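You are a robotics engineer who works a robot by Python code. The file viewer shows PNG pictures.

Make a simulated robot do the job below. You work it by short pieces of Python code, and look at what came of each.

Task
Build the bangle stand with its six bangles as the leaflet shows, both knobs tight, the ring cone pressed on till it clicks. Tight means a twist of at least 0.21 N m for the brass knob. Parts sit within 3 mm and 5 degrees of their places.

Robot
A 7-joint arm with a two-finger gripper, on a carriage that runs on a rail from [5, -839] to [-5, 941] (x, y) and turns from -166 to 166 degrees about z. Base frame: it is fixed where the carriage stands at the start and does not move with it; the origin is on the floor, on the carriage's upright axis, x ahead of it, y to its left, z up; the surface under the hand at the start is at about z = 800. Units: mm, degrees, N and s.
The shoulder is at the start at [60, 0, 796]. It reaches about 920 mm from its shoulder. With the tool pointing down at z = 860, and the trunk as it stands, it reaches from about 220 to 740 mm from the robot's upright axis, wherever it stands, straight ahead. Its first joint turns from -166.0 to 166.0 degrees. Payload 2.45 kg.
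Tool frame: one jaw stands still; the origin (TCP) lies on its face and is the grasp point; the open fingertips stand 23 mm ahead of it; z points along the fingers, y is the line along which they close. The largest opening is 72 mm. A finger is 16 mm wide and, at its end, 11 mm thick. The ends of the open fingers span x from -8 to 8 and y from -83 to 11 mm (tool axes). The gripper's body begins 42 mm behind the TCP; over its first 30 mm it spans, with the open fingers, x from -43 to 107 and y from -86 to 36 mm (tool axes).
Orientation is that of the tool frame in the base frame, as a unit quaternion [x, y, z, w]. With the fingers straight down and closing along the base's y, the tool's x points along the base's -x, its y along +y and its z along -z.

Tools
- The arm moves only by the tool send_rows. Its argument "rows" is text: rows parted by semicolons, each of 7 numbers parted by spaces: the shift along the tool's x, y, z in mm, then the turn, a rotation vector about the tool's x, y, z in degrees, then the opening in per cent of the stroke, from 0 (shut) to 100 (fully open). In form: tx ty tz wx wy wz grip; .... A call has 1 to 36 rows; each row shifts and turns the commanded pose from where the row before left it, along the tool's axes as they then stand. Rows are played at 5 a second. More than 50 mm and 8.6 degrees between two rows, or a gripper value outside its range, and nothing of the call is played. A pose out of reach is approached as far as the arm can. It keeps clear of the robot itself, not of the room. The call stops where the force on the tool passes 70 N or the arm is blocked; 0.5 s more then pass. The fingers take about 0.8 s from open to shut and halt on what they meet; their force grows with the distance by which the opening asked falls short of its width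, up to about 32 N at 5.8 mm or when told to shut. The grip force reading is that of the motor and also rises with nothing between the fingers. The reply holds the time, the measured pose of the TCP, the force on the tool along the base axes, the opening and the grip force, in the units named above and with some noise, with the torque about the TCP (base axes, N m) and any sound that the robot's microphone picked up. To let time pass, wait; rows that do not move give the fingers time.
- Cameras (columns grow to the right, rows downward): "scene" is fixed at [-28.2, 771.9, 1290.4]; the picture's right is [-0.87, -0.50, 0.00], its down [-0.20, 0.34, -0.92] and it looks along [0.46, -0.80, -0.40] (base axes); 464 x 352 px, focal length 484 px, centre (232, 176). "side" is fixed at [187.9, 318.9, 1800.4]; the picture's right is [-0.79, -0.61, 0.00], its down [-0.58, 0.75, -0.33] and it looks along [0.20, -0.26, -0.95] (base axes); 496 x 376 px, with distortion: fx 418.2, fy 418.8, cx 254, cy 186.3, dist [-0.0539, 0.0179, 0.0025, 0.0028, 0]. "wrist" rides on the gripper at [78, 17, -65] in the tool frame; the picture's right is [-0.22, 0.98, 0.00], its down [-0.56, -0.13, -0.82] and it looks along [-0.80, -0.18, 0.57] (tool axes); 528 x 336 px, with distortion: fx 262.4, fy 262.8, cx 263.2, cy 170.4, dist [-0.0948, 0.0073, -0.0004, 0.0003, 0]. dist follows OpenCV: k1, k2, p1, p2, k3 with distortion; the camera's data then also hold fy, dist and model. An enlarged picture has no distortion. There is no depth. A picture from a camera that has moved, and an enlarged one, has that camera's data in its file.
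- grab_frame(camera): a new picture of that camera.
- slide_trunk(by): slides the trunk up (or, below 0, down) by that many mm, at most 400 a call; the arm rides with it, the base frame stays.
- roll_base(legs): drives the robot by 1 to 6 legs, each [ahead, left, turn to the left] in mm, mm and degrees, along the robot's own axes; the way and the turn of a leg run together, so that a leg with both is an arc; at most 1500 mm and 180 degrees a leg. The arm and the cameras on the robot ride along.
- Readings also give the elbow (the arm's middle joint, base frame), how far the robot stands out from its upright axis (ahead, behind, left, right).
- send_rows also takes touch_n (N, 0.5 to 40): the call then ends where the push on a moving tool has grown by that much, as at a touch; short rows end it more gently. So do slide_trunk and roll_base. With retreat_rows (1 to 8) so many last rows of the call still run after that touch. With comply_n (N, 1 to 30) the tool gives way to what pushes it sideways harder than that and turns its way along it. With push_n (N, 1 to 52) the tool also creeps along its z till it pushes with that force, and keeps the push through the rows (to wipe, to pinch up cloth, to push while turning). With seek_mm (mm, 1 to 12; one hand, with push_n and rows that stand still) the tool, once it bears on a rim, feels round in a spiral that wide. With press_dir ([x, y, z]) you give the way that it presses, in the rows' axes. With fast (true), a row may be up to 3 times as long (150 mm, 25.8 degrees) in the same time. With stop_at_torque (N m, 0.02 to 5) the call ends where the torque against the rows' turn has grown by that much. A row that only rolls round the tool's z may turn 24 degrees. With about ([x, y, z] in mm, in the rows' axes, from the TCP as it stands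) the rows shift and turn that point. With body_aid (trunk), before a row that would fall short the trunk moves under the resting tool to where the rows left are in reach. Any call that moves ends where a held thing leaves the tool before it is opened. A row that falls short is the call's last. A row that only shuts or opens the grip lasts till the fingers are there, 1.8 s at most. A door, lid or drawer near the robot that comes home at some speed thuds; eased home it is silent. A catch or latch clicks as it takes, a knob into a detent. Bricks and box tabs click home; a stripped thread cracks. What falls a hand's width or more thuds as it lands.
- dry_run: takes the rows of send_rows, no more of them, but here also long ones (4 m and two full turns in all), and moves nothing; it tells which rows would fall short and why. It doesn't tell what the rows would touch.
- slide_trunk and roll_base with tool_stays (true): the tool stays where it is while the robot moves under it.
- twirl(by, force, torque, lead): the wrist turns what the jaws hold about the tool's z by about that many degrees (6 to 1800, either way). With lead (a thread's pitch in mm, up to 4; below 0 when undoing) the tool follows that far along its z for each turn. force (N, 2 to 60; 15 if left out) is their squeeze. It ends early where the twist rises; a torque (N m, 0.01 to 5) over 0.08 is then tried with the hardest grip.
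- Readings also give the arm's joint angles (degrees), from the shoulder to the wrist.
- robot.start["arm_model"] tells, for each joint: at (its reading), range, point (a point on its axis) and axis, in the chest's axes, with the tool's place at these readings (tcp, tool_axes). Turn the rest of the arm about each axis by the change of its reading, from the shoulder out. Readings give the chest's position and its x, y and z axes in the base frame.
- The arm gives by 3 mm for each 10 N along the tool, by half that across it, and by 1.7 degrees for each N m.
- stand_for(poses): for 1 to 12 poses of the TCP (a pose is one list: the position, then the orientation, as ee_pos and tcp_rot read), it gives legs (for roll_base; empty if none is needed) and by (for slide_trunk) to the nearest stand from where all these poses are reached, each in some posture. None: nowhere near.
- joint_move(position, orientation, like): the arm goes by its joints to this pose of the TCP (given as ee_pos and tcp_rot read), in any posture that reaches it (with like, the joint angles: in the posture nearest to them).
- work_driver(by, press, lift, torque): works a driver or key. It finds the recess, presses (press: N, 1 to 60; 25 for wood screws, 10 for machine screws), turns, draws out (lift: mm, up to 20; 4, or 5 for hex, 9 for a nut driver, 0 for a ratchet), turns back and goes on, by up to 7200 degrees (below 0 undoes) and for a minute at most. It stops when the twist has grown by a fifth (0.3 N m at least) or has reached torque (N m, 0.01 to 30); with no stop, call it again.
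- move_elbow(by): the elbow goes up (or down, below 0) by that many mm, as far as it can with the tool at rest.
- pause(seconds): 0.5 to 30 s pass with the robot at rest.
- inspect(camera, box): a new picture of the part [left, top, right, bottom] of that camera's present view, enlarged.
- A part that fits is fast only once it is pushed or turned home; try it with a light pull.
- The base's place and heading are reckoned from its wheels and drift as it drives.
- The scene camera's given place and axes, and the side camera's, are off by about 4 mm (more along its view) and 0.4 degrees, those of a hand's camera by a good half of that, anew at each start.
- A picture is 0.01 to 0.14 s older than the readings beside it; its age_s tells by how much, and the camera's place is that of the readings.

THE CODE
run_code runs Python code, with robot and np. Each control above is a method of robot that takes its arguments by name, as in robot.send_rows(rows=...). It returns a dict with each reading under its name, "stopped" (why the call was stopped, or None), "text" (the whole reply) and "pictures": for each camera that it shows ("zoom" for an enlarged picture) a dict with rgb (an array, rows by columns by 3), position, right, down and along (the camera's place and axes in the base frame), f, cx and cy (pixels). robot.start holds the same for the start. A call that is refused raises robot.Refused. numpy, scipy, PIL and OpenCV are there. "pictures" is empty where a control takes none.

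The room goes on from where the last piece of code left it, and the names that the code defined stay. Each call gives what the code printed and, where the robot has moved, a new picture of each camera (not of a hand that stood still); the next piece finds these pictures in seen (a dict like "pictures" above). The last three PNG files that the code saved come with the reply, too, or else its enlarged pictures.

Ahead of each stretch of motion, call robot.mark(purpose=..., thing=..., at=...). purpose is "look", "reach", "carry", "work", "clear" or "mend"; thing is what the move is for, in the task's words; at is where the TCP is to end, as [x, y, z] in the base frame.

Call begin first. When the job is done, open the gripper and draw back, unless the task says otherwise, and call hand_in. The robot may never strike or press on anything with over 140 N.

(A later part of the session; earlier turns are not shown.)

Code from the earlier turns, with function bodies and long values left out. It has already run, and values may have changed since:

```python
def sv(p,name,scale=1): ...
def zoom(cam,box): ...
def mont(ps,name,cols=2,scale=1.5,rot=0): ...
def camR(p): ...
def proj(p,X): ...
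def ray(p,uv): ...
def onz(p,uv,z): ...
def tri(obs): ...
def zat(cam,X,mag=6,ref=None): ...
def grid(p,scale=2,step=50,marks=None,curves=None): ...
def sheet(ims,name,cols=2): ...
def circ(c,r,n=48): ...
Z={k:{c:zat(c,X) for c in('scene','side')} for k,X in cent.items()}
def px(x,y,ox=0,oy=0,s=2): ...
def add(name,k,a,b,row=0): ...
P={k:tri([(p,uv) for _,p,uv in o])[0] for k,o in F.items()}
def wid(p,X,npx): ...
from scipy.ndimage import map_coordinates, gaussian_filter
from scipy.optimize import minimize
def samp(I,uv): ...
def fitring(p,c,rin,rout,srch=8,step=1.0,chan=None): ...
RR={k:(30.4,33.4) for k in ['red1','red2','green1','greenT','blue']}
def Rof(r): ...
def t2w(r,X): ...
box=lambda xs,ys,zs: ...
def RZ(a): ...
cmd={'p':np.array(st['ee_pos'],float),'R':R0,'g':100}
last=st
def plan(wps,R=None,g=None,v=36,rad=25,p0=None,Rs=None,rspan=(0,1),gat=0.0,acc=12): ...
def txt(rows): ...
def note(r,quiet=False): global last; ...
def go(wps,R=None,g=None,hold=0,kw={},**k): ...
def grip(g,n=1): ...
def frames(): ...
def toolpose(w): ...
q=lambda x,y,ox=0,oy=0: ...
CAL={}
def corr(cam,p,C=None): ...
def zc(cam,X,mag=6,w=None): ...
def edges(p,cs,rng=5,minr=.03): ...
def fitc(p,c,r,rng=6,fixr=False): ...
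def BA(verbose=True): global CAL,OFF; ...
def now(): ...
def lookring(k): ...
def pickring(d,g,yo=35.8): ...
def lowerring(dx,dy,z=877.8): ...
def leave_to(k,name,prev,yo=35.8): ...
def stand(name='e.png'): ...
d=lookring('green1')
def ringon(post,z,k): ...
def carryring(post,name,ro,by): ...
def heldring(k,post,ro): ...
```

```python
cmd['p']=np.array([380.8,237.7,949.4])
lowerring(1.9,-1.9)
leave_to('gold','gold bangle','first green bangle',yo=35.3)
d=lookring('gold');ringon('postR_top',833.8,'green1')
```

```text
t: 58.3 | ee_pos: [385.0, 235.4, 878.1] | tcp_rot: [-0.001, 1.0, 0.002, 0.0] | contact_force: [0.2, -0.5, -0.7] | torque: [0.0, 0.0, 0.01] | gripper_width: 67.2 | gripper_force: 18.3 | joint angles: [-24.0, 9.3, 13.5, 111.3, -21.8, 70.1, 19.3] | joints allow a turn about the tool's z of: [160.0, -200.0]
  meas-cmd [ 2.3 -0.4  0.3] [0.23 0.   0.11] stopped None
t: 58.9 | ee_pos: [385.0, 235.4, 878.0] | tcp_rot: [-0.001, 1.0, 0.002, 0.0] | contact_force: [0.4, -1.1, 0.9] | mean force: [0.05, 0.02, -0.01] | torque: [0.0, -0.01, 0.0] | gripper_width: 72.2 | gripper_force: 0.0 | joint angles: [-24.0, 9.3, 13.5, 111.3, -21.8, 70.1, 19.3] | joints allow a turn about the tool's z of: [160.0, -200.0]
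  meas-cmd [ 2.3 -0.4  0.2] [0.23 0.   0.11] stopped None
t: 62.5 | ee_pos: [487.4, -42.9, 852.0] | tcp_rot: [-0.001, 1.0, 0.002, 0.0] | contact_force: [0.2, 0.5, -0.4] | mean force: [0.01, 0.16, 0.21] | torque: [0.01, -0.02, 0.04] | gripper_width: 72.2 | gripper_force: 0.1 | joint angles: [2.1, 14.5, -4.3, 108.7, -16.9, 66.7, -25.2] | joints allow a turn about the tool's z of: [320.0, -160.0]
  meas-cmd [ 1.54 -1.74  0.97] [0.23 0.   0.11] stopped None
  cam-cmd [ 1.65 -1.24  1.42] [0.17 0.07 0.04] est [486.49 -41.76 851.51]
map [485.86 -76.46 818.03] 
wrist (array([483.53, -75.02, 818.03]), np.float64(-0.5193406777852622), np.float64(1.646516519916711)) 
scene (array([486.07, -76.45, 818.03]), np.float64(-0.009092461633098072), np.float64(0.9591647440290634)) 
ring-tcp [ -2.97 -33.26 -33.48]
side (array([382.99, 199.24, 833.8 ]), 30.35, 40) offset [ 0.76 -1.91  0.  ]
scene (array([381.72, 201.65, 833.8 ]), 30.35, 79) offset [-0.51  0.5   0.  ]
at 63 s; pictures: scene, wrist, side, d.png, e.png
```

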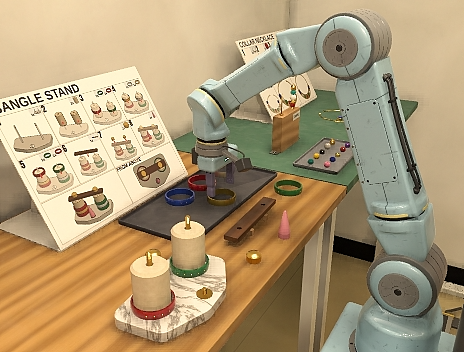

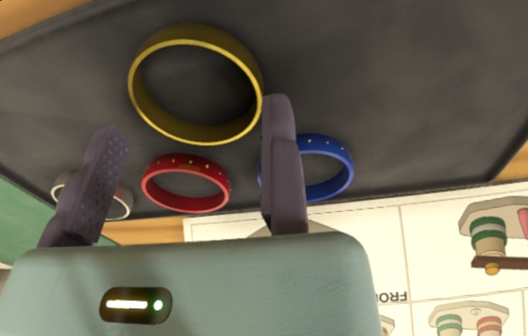

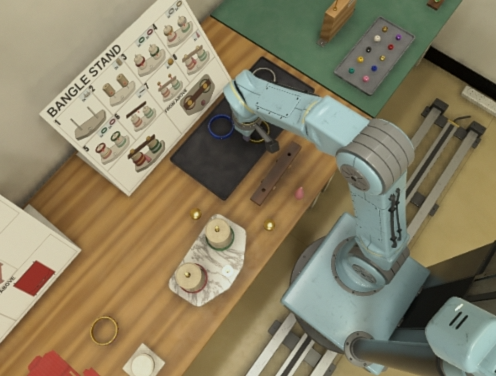

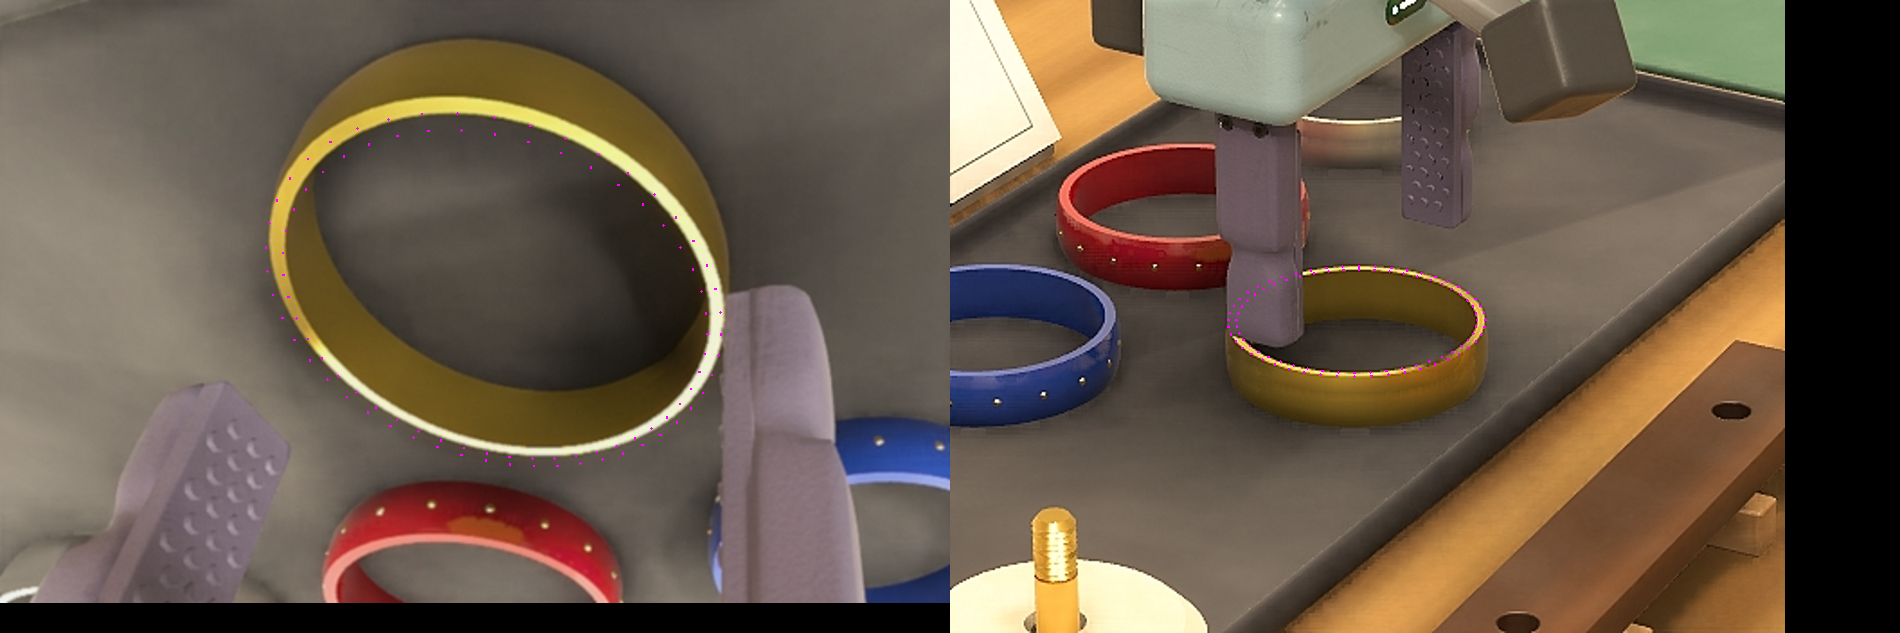

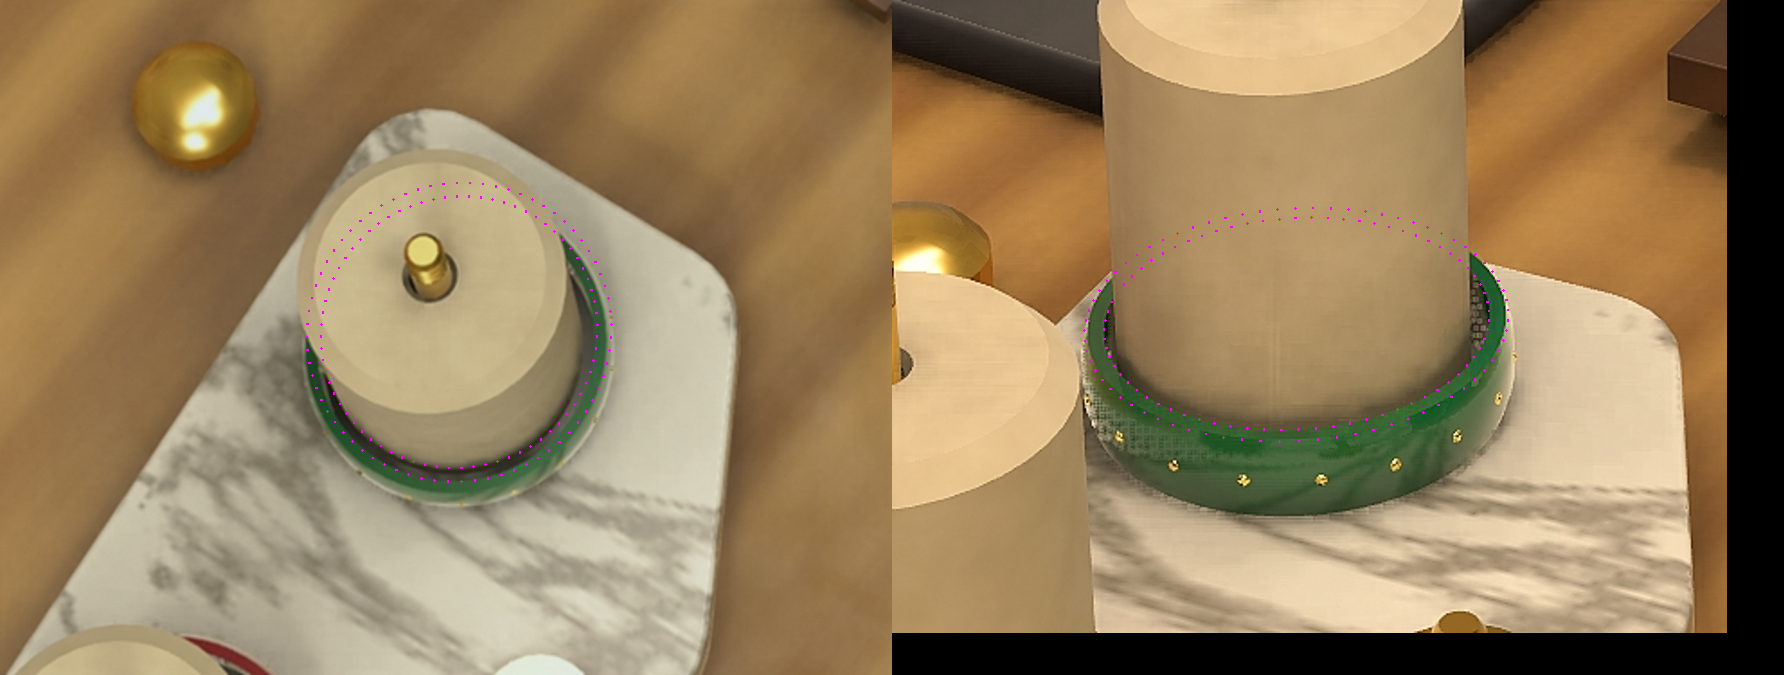

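```python
cmd['p']=cmd['p']+[1.73,-1.35,.4]
def now():
    w=robot.grab_frame(camera='wrist')['pictures']['wrist'];t,R=toolpose(w)
    e=.15*cmd['p']+.45*t+.4*np.array(last['ee_pos'])
    CAL['wrist']=np.r_[e-t,0,0,0]
    print('  cam-cmd',t-cmd['p'],(R*cmd['R'].inv()).as_rotvec(degrees=True),'est',e)
    return w,e,R
def lookring(k):
    w,t,R=now();c=P[k]
    zw=zc('wrist',c,2.0,w);zs=zc('scene',c,5)
    a=fitring(zw,c,*RR[k],srch=5);b=fitring(zs,c,*RR[k],srch=5)
    rm=np.mean(RR[k]);X=zw['position']+(a[0]-zw['position'])*(rm+(0 if k in('gold','silver') else -.09))/(rm+a[1])
    print('map',c,'\nwrist',a,X,'\nscene',b,'\nring-tcp',X-t)
    cv=[circ(X,RR[k][0]),circ(X,RR[k][1])]
    sheet([grid(z,1.8,curves=cv,step=0) for z in (zw,zs)],'d.png')
    return X-t
d=lookring('gold')
pickring(d,86,yo=35.3)
carryring('postL_top','gold bangle',33,0)
heldring('gold','postL_top',32.8)
```

```text
cam-cmd [-0.08  0.11  1.02] [0.17 0.07 0.04] est [487.47 -42.62 852.12]
map [485.86 -76.46 818.03] 
wrist (array([484.96, -76.18, 818.03]), np.float64(-0.3296224213062878), np.float64(1.6442248384698699)) [485.76 -76.72 816.98] 
scene (array([486.06, -76.45, 818.03]), np.float64(-0.010842327004911986), np.float64(0.9589825915663165)) 
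ring-tcp [ -1.72 -34.1  -35.14]
t: 64.0 | ee_pos: [486.9, -40.4, 827.6] | tcp_rot: [0.0, 1.0, 0.002, 0.0] | contact_force: [-0.2, -0.8, -0.6] | torque: [0.01, 0.03, 0.03] | gripper_width: 72.2 | gripper_force: 0.1 | joint angles: [2.0, 15.9, -4.2, 111.5, -15.1, 61.6, -23.5] | joints allow a turn about the tool's z of: [320.0, -160.0]
  meas-cmd [ 1.03  0.91 -0.49] [0.23 0.   0.  ] stopped None
t: 64.5 | ee_pos: [486.9, -40.4, 827.5] | tcp_rot: [0.0, 1.0, 0.001, 0.0] | contact_force: [-0.1, 0.3, -0.4] | mean force: [0.13, -0.18, 0.02] | torque: [0.0, -0.01, 0.01] | gripper_width: 65.2 | gripper_force: 17.4 | joint angles: [2.0, 15.9, -4.2, 111.5, -15.2, 61.6, -23.4] | joints allow a turn about the tool's z of: [320.0, -160.0]
  meas-cmd [ 1.03  0.91 -0.59] [0.11 0.   0.  ] stopped None
t: 68.4 | ee_pos: [369.8, 349.6, 949.2] | tcp_rot: [0.0, 1.0, 0.002, 0.0] | contact_force: [-0.7, -0.2, -0.8] | mean force: [-0.22, 0.28, -1.04] | torque: [0.01, 0.02, 0.01] | gripper_width: 65.2 | gripper_force: 17.4 | joint angles: [-34.7, 16.0, 17.9, 89.7, -31.3, 89.5, 26.9] | joints allow a turn about the tool's z of: [150.0, -210.0]
  meas-cmd [-0.17 -0.07 -0.8 ] [0.23 0.   0.  ] stopped None
  cam-cmd [-0.09 -0.48 -1.8 ] [ 0.1   0.13 -0.13] est [369.86 349.42 948.87]
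post [369.67 316.67 917.11] 
ring wrist (array([370.87, 316.02, 937.01]), 32.03, 64) 
ring scene (array([370.79, 315.79, 937.01]), 30.89, 53) 
roll wrist (array([371.72, 315.01, 894.9 ]), 24.29, 72) post wrist (array([370.34, 315.98, 917.11]), 3.95, 96) 
roll scene (array([370.21, 316.43, 894.9 ]), 24.01, 73)
at 68 s; pictures: scene, wrist, side, d.png
```

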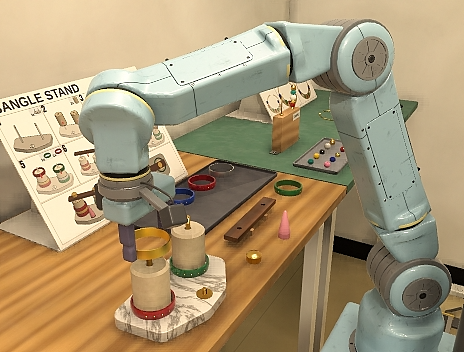

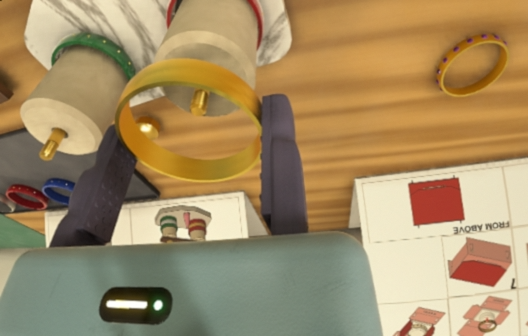

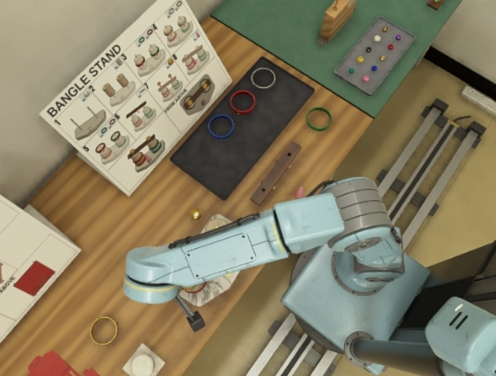

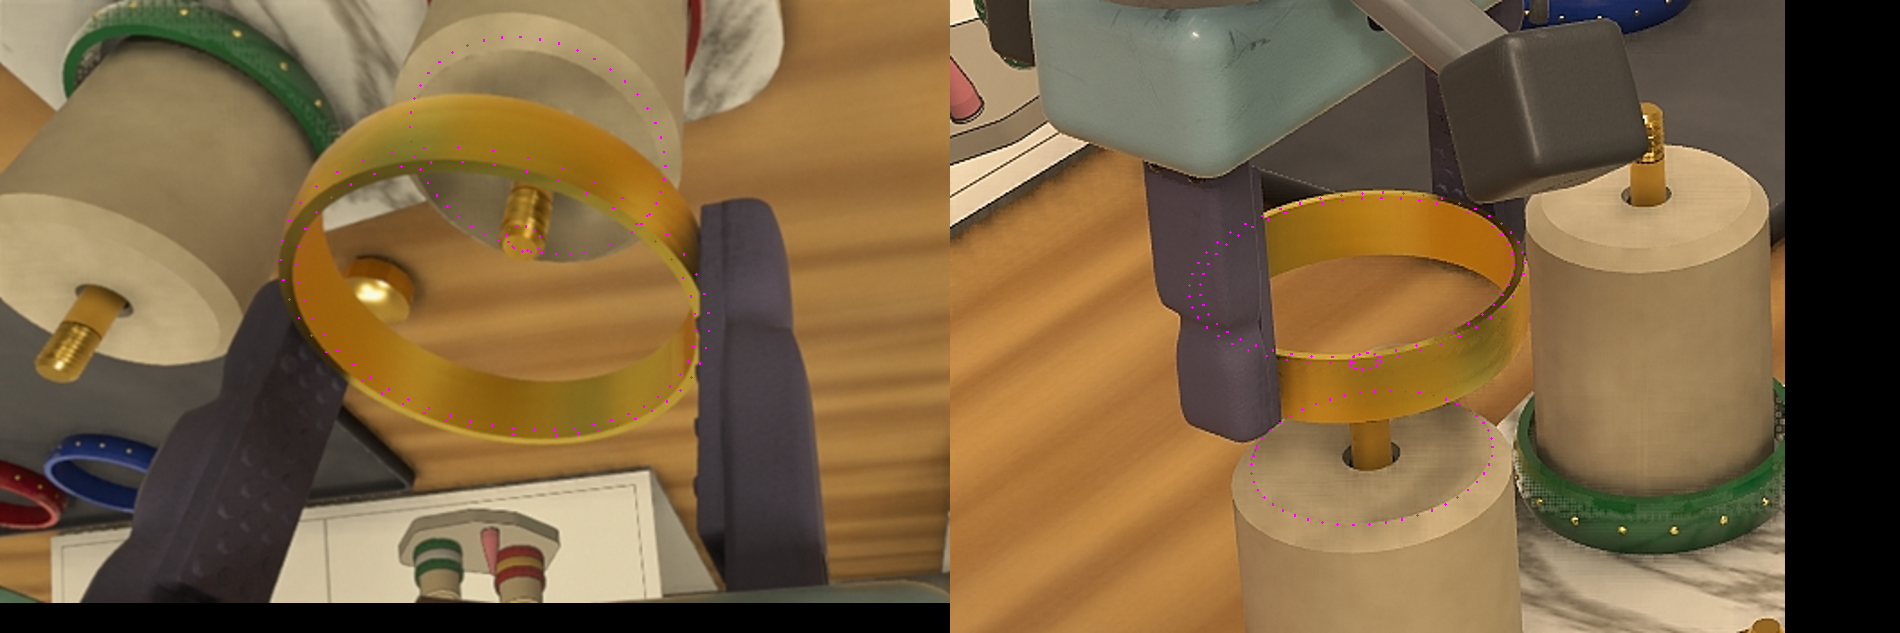

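```python
def fit3(p,c,prof,srch=3,n=120):
    rgb=np.asarray(p['rgb'],float);L=[np.log(gaussian_filter(rgb[...,i],1.0)+15) for i in range(3)]
    H,W=rgb.shape[:2]
    def sc(x,d):
        s=0
        for r,dz in prof:
            uv=proj(p,circ(x+[0,0,dz],r,n));tn=np.roll(uv,-1,0)-np.roll(uv,1,0);nn=np.c_[tn[:,1],-tn[:,0]];nn/=np.linalg.norm(nn,axis=1)[:,None]
            g=np.sqrt(sum((samp(I,uv+nn*d)-samp(I,uv-nn*d))**2 for I in L));s+=np.tanh(g*8).mean()
        return -s/len(prof)
    c=np.array(c,float);g=np.arange(-srch,srch+.01,.75)
    cand=sorted((sc(c+[a,b,e],2.5),a,b,e) for a in g for b in g for e in(-1.5,0,1.5))[:4];best=None
    for _,a,b,e in cand:
        x=c+[a,b,e]
        for d in(2,1):
            o=minimize(sc,x,args=(d,),method='Nelder-Mead',options=dict(initial_simplex=x+np.r_[np.zeros((1,3)),np.eye(3)*.5],xatol=.02,fatol=1e-4));x=o.x
        if best is None or o.fun<best[1]: best=(x,o.fun)
    return best[0],round(-best[1],2)
def relcheck(k,post,ro):
    w,t,R=now();c=t+R.apply([0,-ro,11.]);top=P[post]*[1,1,0]+[0,0,894.9]
    zw=zc('wrist',(c+top)/2-[0,0,8],1.5,w)
    a,sa=fit3(zw,c,[(30.35,0),(RR[k][1],0),(30.35,-14)]);b,sb=fit3(zw,top,[(24,0),(27.7,-4)])
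    print('ring',a,sa,'roll',b,sb,'ring-roll',a-b,'tcp z true',t[2]+894.9-b[2])
    sheet([grid(zw,1.8,step=0,curves=[circ(a,30.35),circ(a,RR[k][1]),circ(b,24),circ(b-[0,0,4],27.7)])],'d.png',1)
    return a-b
e=relcheck('gold','postL_top',32.8)
lowerring(np.clip(-e[0],-1.5,1.5),np.clip(-.4-e[1],-1.5,1.5),879)
e=relcheck('gold','postL_top',32.8)
```

```text
cam-cmd [-0.09 -0.48 -1.8 ] [ 0.1   0.13 -0.13] est [369.86 349.42 948.87]
ring [369.68 316.7  939.01] 0.86 roll [370.51 315.78 896.4 ] 0.7 ring-roll [-0.83  0.92 42.61] tcp z true 947.3727790169338
t: 71.7 | ee_pos: [370.7, 348.7, 877.6] | tcp_rot: [0.0, 1.0, 0.002, 0.0] | contact_force: [-0.2, -0.1, -0.4] | torque: [0.02, 0.0, 0.01] | gripper_width: 65.2 | gripper_force: 18.0 | joint angles: [-34.6, 18.4, 17.5, 98.9, -27.0, 74.9, 33.1] | joints allow a turn about the tool's z of: [150.0, -230.0]
  meas-cmd [-0.1   0.35 -1.4 ] [0.23 0.   0.  ] stopped None
  cam-cmd [ 0.7   0.39 -2.15] [ 0.04  0.03 -0.12] est [371.08 348.66 877.47]
ring [372.36 314.84 868.06] 0.62 roll [369.57 317.25 895.3 ] 0.81 ring-roll [  2.78  -2.42 -27.24] tcp z true 877.075579363289
at 72 s; pictures: scene, wrist, side, d.png
```

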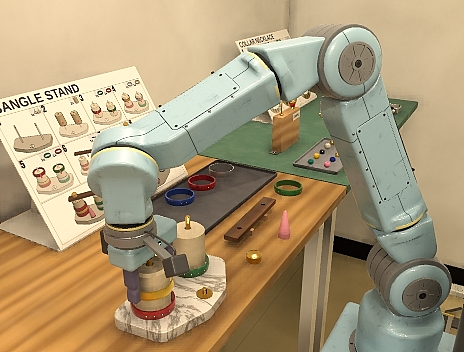

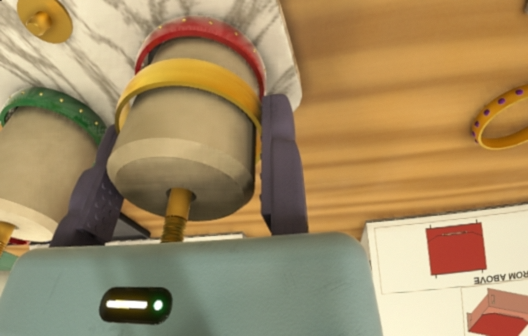

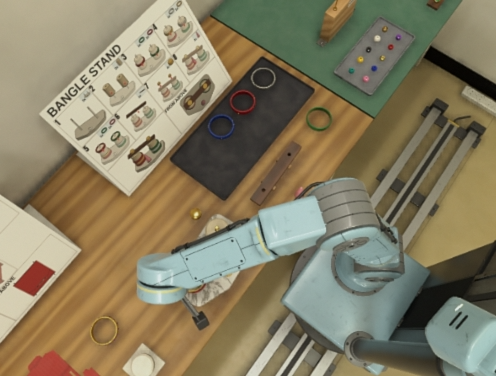

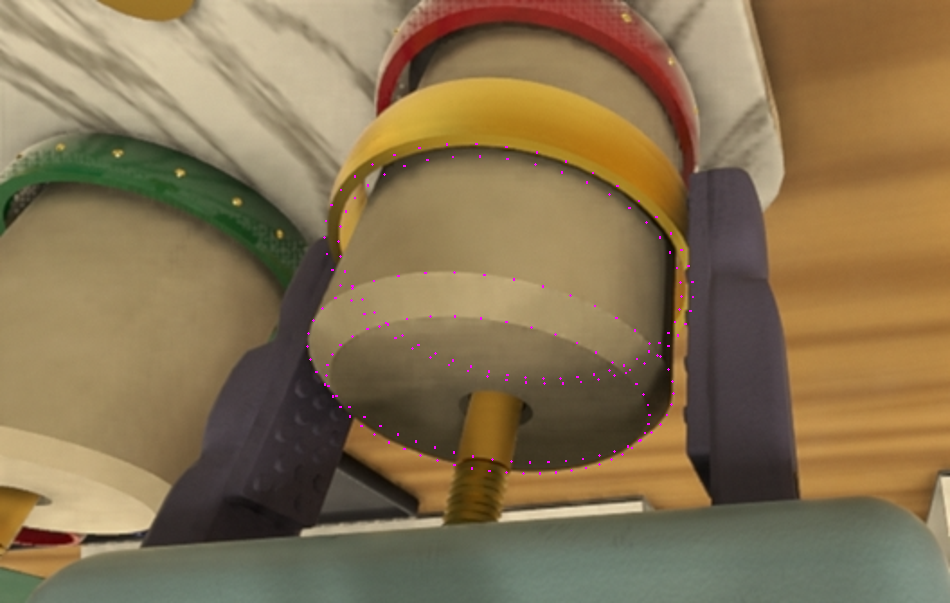

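```python
def leave_to(k,name,prev,yo=35.8,adj=None):
    if adj is not None: go([cmd['p']+adj])
    p=cmd['p'].copy();c=P[k]
    robot.mark(purpose='clear',thing=prev,at=[p[0],p[1]+2,955])
    r=grip(100)
    robot.mark(purpose='reach',thing=name,at=[c[0],c[1]+yo,c[2]+12])
    r=go([[p[0],p[1]+2,p[2]+4],[p[0],p[1]+2,968],[c[0],c[1]+yo,955],[c[0],c[1]+yo,c[2]+33]],g=100,rad=[1,25,60],hold=2)
leave_to('silver','silver bangle','gold bangle',yo=35.3,adj=[-1.2,1.0,0])
d=lookring('silver');stand()
```

```text
t: 72.2 | ee_pos: [370.0, 350.3, 878.7] | tcp_rot: [0.0, 1.0, 0.001, 0.0] | contact_force: [0.8, 0.4, 0.7] | torque: [0.02, -0.02, -0.01] | gripper_width: 65.2 | gripper_force: 18.0 | joint angles: [-34.9, 18.5, 17.5, 98.7, -27.1, 75.2, 33.2] | joints allow a turn about the tool's z of: [150.0, -230.0]
  meas-cmd [ 0.4   0.95 -0.3 ] [0.11 0.   0.  ] stopped None
t: 72.8 | ee_pos: [370.0, 350.3, 878.7] | tcp_rot: [0.0, 1.0, 0.002, 0.0] | contact_force: [-0.3, 0.2, -0.1] | mean force: [0.18, -0.18, -0.15] | torque: [-0.01, 0.04, 0.0] | gripper_width: 71.9 | gripper_force: 0.1 | joint angles: [-34.9, 18.5, 17.5, 98.7, -27.1, 75.2, 33.2] | joints allow a turn about the tool's z of: [150.0, -230.0]
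  meas-cmd [ 0.4   0.95 -0.3 ] [0.23 0.   0.  ] stopped None
t: 77.9 | ee_pos: [569.0, -178.7, 849.5] | tcp_rot: [0.0, 1.0, 0.002, 0.0] | contact_force: [0.2, 0.4, 0.1] | mean force: [-0.35, -0.13, -0.54] | torque: [-0.01, 0.02, -0.03] | gripper_width: 71.9 | gripper_force: 0.1 | joint angles: [15.9, 28.9, -5.2, 86.3, -18.8, 76.7, -43.2] | joints allow a turn about the tool's z of: [320.0, -150.0]
  meas-cmd [ 0.22  0.19 -1.53] [0.23 0.   0.  ] stopped None
  cam-cmd [-0.24 -0.23 -2.24] [ 0.05 -0.01 -0.1 ] est [ 568.76 -178.92  849.41]
map [ 568.78 -214.19  818.03] 
wrist (array([ 570.29, -214.52,  818.03]), np.float64(0.044622554446350826), np.float64(1.7389167973450872)) [ 570.18 -214.44  818.17] 
scene (array([ 569.16, -214.2 ,  818.03]), np.float64(0.1011378125100222), np.float64(0.9218844253255345)) 
ring-tcp [  1.42 -35.52 -31.24]
at 78 s; pictures: scene, wrist, side, d.png, e.png
```

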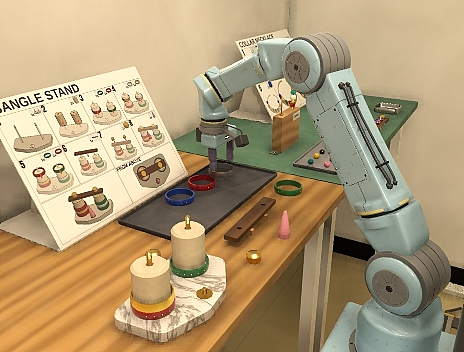

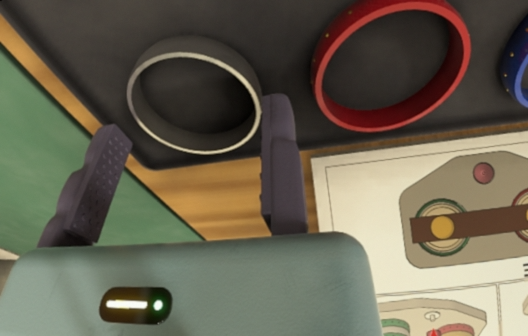

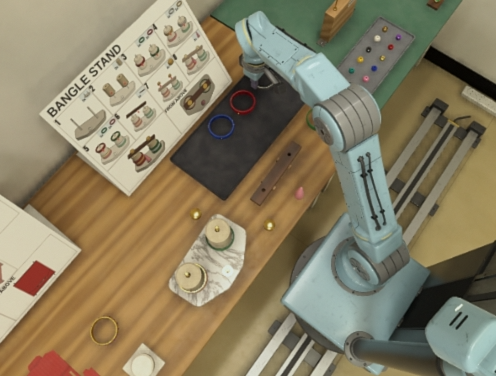

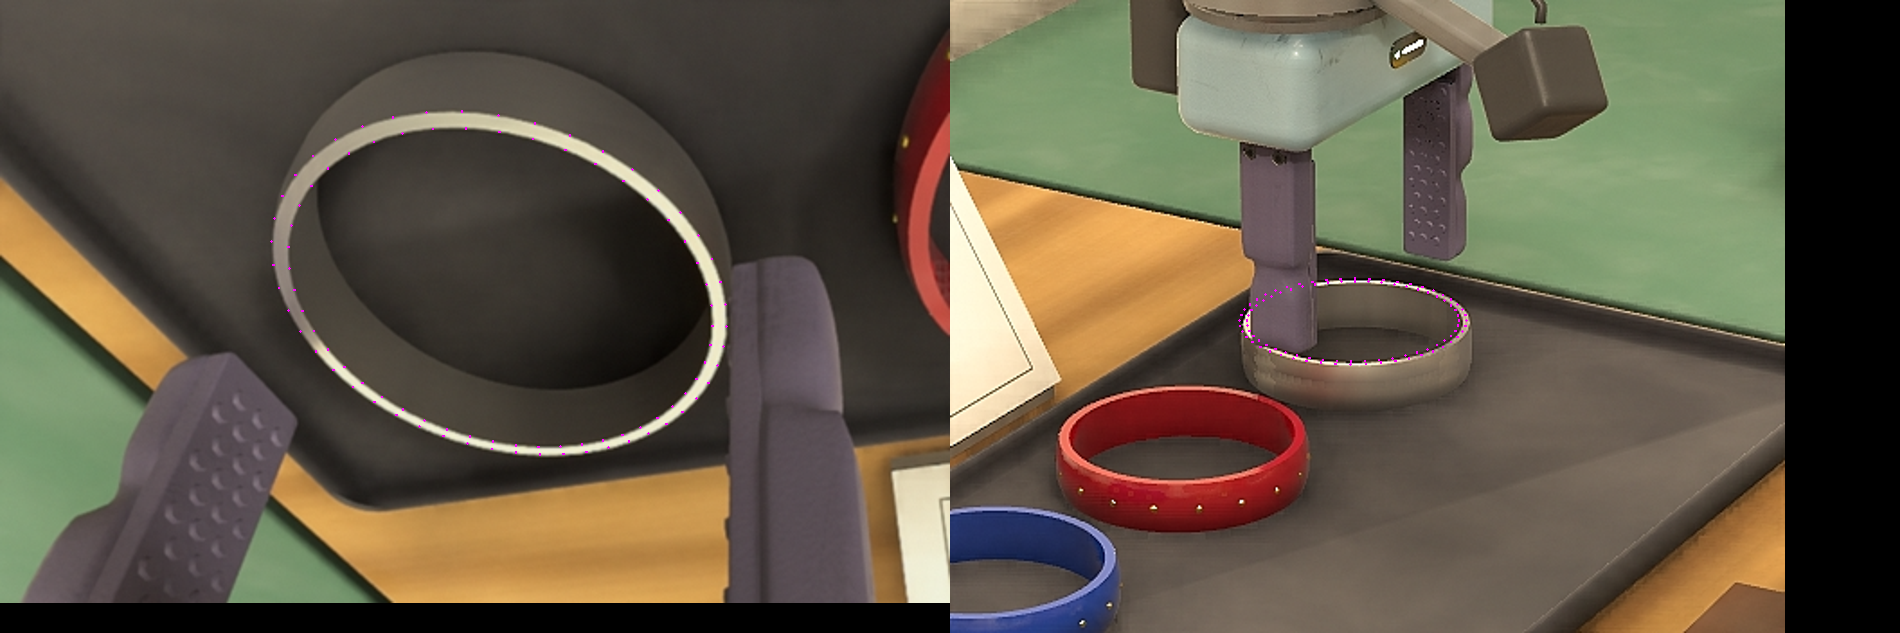

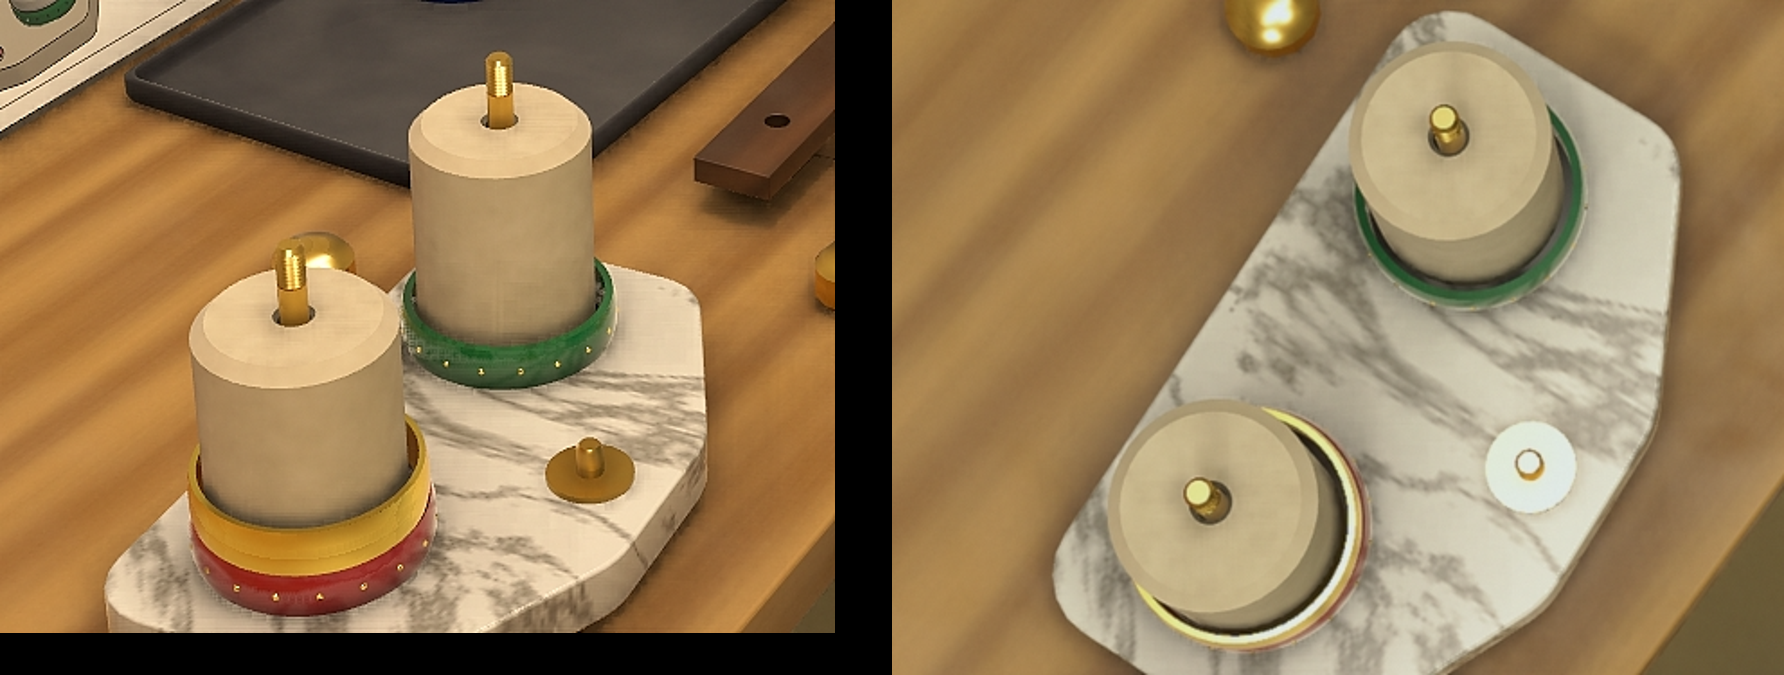

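```python
zt=corr('side',Z['silver']['side']);rim=[onz(zt,px(x,y,992,750),809) for x,y in[(1560,897),(1670,968)]];print(rim)
assert max(r_[1] for r_ in rim)<-266
pickring(d+[0,0,.6],86,yo=35.8)
carryring('postR_top','silver bangle',33,.6)
def relcheck(k,post,ro,keep=None):
    global inhand
    w,t,R=now();c=t+R.apply([0,-ro,11.5]);top=P[post]*[1,1,0]+[0,0,894.9]
    zw=zc('wrist',(c+top)/2-[0,0,8],1.5,w)
    if keep is None: a,sa=fit3(zw,c,[(30.35,0),(RR[k][1],0),(30.35,-14)]);inhand=a-t
    else: a,sa=t+keep,0
    b,sb=fit3(zw,top,[(24,0),(27.7,-4)])
    print('ring',a,sa,inhand,'roll',b,sb,'ring-roll',a-b,'tcp z true',t[2]+894.9-b[2])
    sheet([grid(zw,1.8,step=0,curves=[circ(a,30.35),circ(a,RR[k][1]),circ(b,24),circ(b-[0,0,4],27.7)])],'d.png',1)
    return a-b
e=relcheck('silver','postR_top',32.8)
```

```text
[array([ 597.61, -277.01,  809.  ]), array([ 564.89, -276.96,  809.  ])]
t: 79.3 | ee_pos: [570.5, -176.9, 829.9] | tcp_rot: [-0.001, 1.0, 0.002, 0.0] | contact_force: [-0.1, 0.9, -0.7] | torque: [0.02, 0.04, 0.0] | gripper_width: 71.9 | gripper_force: 0.1 | joint angles: [15.8, 29.9, -5.1, 87.9, -17.6, 73.5, -42.0] | joints allow a turn about the tool's z of: [320.0, -150.0]
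  meas-cmd [ 0.3   1.72 -2.29] [0.23 0.   0.11] stopped None
t: 79.8 | ee_pos: [570.2, -177.2, 830.2] | tcp_rot: [-0.001, 1.0, 0.002, 0.0] | contact_force: [-0.8, -0.4, 0.1] | mean force: [0.25, 0.04, 0.03] | torque: [0.0, -0.01, -0.01] | gripper_width: 65.1 | gripper_force: 17.3 | joint angles: [15.8, 29.9, -5.1, 87.9, -17.6, 73.5, -42.0] | joints allow a turn about the tool's z of: [320.0, -150.0]
  meas-cmd [ 0.    1.42 -1.99] [0.23 0.   0.11] stopped None
t: 84.1 | ee_pos: [383.1, 236.9, 950.8] | tcp_rot: [0.0, 1.0, 0.002, 0.0] | contact_force: [-0.2, 0.1, -0.6] | mean force: [-0.03, 0.29, -0.78] | torque: [-0.01, 0.0, -0.04] | gripper_width: 64.6 | gripper_force: 17.2 | joint angles: [-22.6, 6.3, 15.0, 102.0, -26.4, 85.4, 13.2] | joints allow a turn about the tool's z of: [160.0, -190.0]
  meas-cmd [0.57 2.15 0.8 ] [0.23 0.   0.  ] stopped None
  cam-cmd [ 1.62  2.46 -1.22] [ 0.08 -0.07 -0.02] est [383.49 236.72 949.77]
ring [383.68 203.87 936.47] 0.83 [  0.19 -32.85 -13.3 ] roll [382.24 201.82 897.21] 0.68 ring-roll [ 1.43  2.05 39.27] tcp z true 947.4605626774046
at 84 s; pictures: scene, wrist, side, d.png
```

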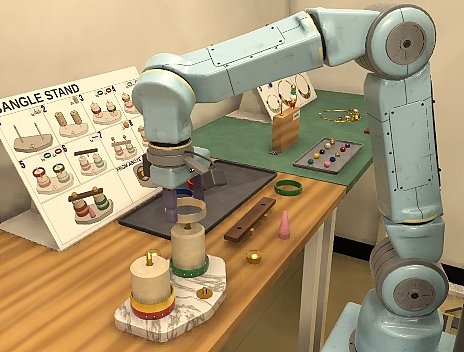

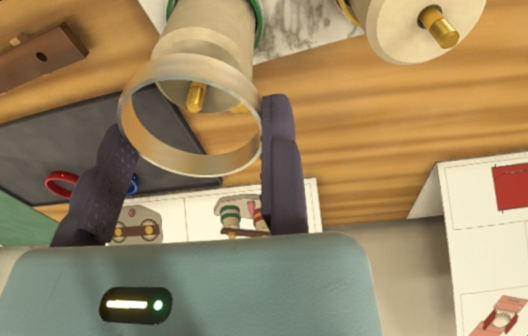

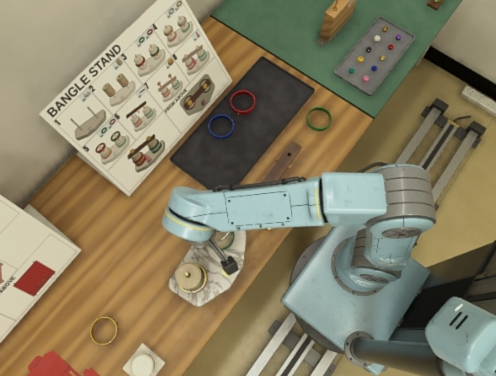

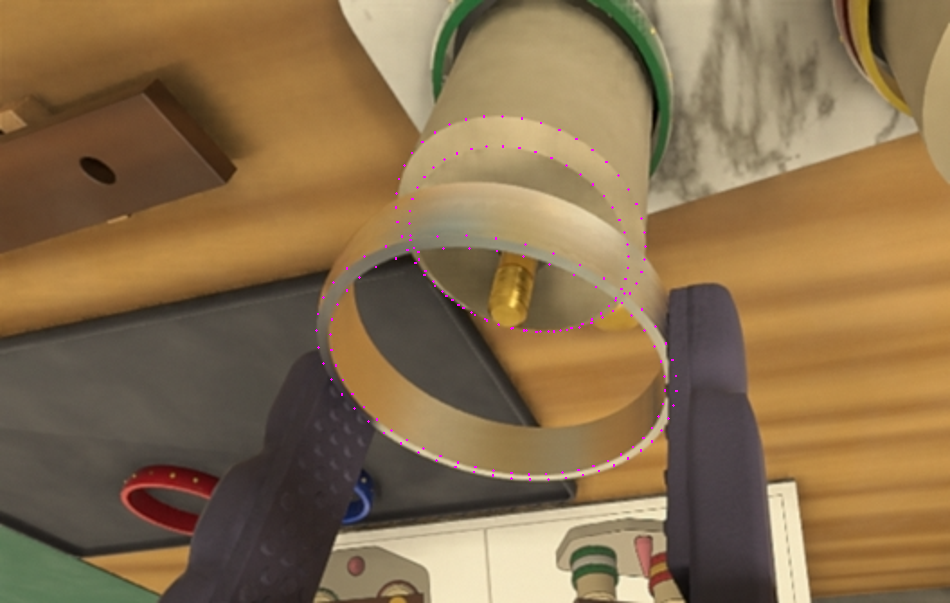

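```python
lowerring(-.9,-1.5,878.6)
e=relcheck('silver','postR_top',32.8,keep=inhand)
```

```text
t: 87.4 | ee_pos: [383.6, 234.2, 877.8] | tcp_rot: [-0.001, 1.0, 0.002, 0.0] | contact_force: [-0.7, 0.2, 0.1] | torque: [0.04, -0.02, -0.02] | gripper_width: 64.6 | gripper_force: 17.2 | joint angles: [-22.8, 9.1, 14.8, 111.6, -21.9, 70.0, 19.4] | joints allow a turn about the tool's z of: [160.0, -200.0]
  meas-cmd [ 1.97  0.95 -0.8 ] [0.23 0.   0.11] stopped None
  cam-cmd [ 1.1   2.21 -0.3 ] [0.06 0.06 0.1 ] est [382.91 234.62 878.14]
ring [383.1  201.77 864.85] 0 [  0.19 -32.85 -13.3 ] roll [382.66 201.94 894.69] 0.78 ring-roll [  0.45  -0.17 -29.84] tcp z true 878.3556189944104
at 87 s; pictures: scene, wrist, side, d.png
```

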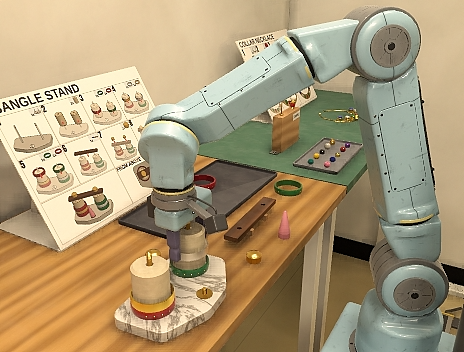

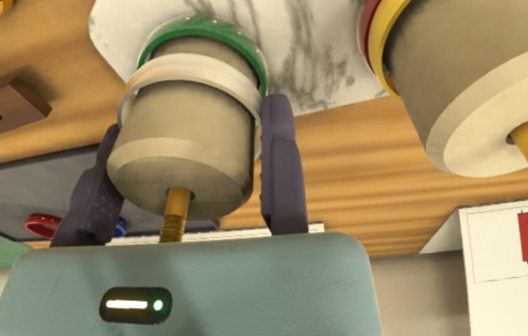

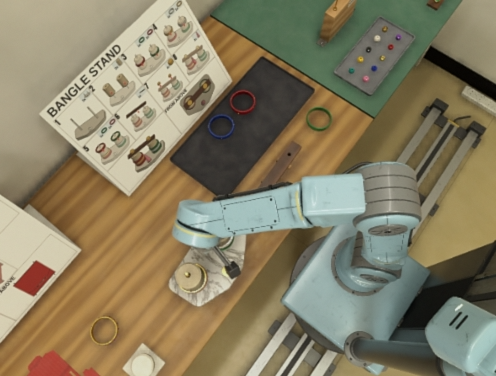

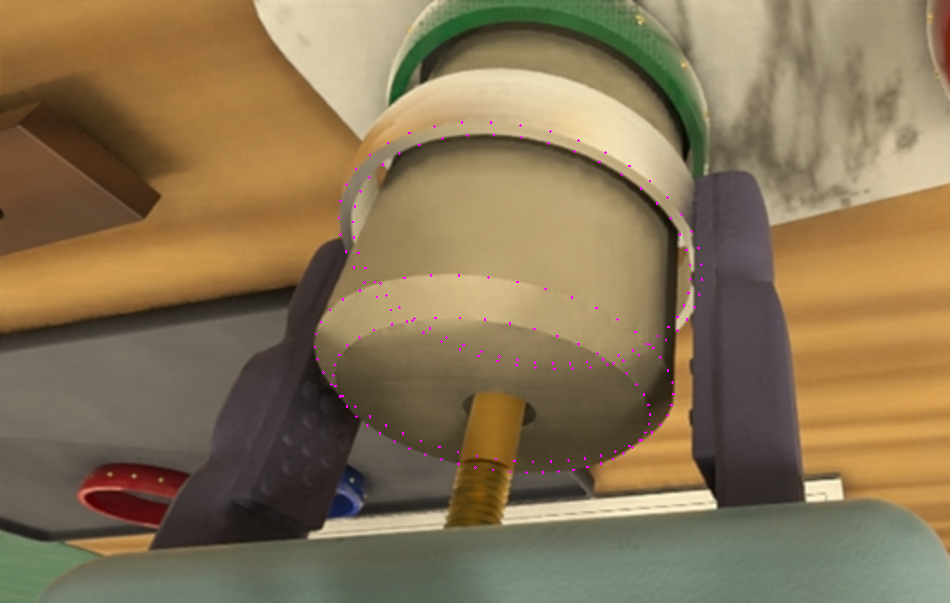

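```python
cmd['p']=cmd['p']+[.3,.7,-.8]
leave_to('red2','second red bangle','silver bangle')
d=lookring('red2');stand()
```

```text
t: 88.0 | ee_pos: [383.7, 234.3, 877.7] | tcp_rot: [-0.001, 1.0, 0.002, 0.0] | contact_force: [0.2, 0.0, -0.3] | mean force: [0.21, 0.67, -0.29] | torque: [0.0, 0.02, 0.01] | gripper_width: 72.3 | gripper_force: 0.0 | joint angles: [-22.8, 9.1, 14.8, 111.6, -21.9, 70.0, 19.4] | joints allow a turn about the tool's z of: [160.0, -200.0]
  meas-cmd [ 1.77  0.35 -0.1 ] [0.23 0.   0.11] stopped None
t: 92.0 | ee_pos: [567.9, -86.4, 852.6] | tcp_rot: [-0.001, 1.0, 0.002, 0.0] | contact_force: [0.2, -0.6, -0.3] | mean force: [0.41, 0.02, 0.24] | torque: [0.03, 0.0, -0.01] | gripper_width: 72.3 | gripper_force: 0.1 | joint angles: [8.3, 25.4, -2.0, 91.5, -19.7, 74.4, -31.4] | joints allow a turn about the tool's z of: [310.0, -160.0]
  meas-cmd [-0.38 -0.11  1.59] [0.23 0.   0.11] stopped None
  cam-cmd [-1.18  0.78 -0.52] [0.1  0.06 0.02] est [567.6  -85.98 851.41]
map [ 568.28 -122.09  818.01] 
wrist (array([ 568.14, -121.11,  818.01]), np.float64(-0.4626723212507037), np.float64(1.2807342752199542)) [ 569.07 -121.73  816.83] 
scene (array([ 568.45, -122.15,  818.01]), np.float64(-0.14014630209955453), np.float64(0.7773510675767583)) 
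ring-tcp [  1.47 -35.74 -34.58]
at 92 s; pictures: scene, wrist, side, d.png, e.png
```

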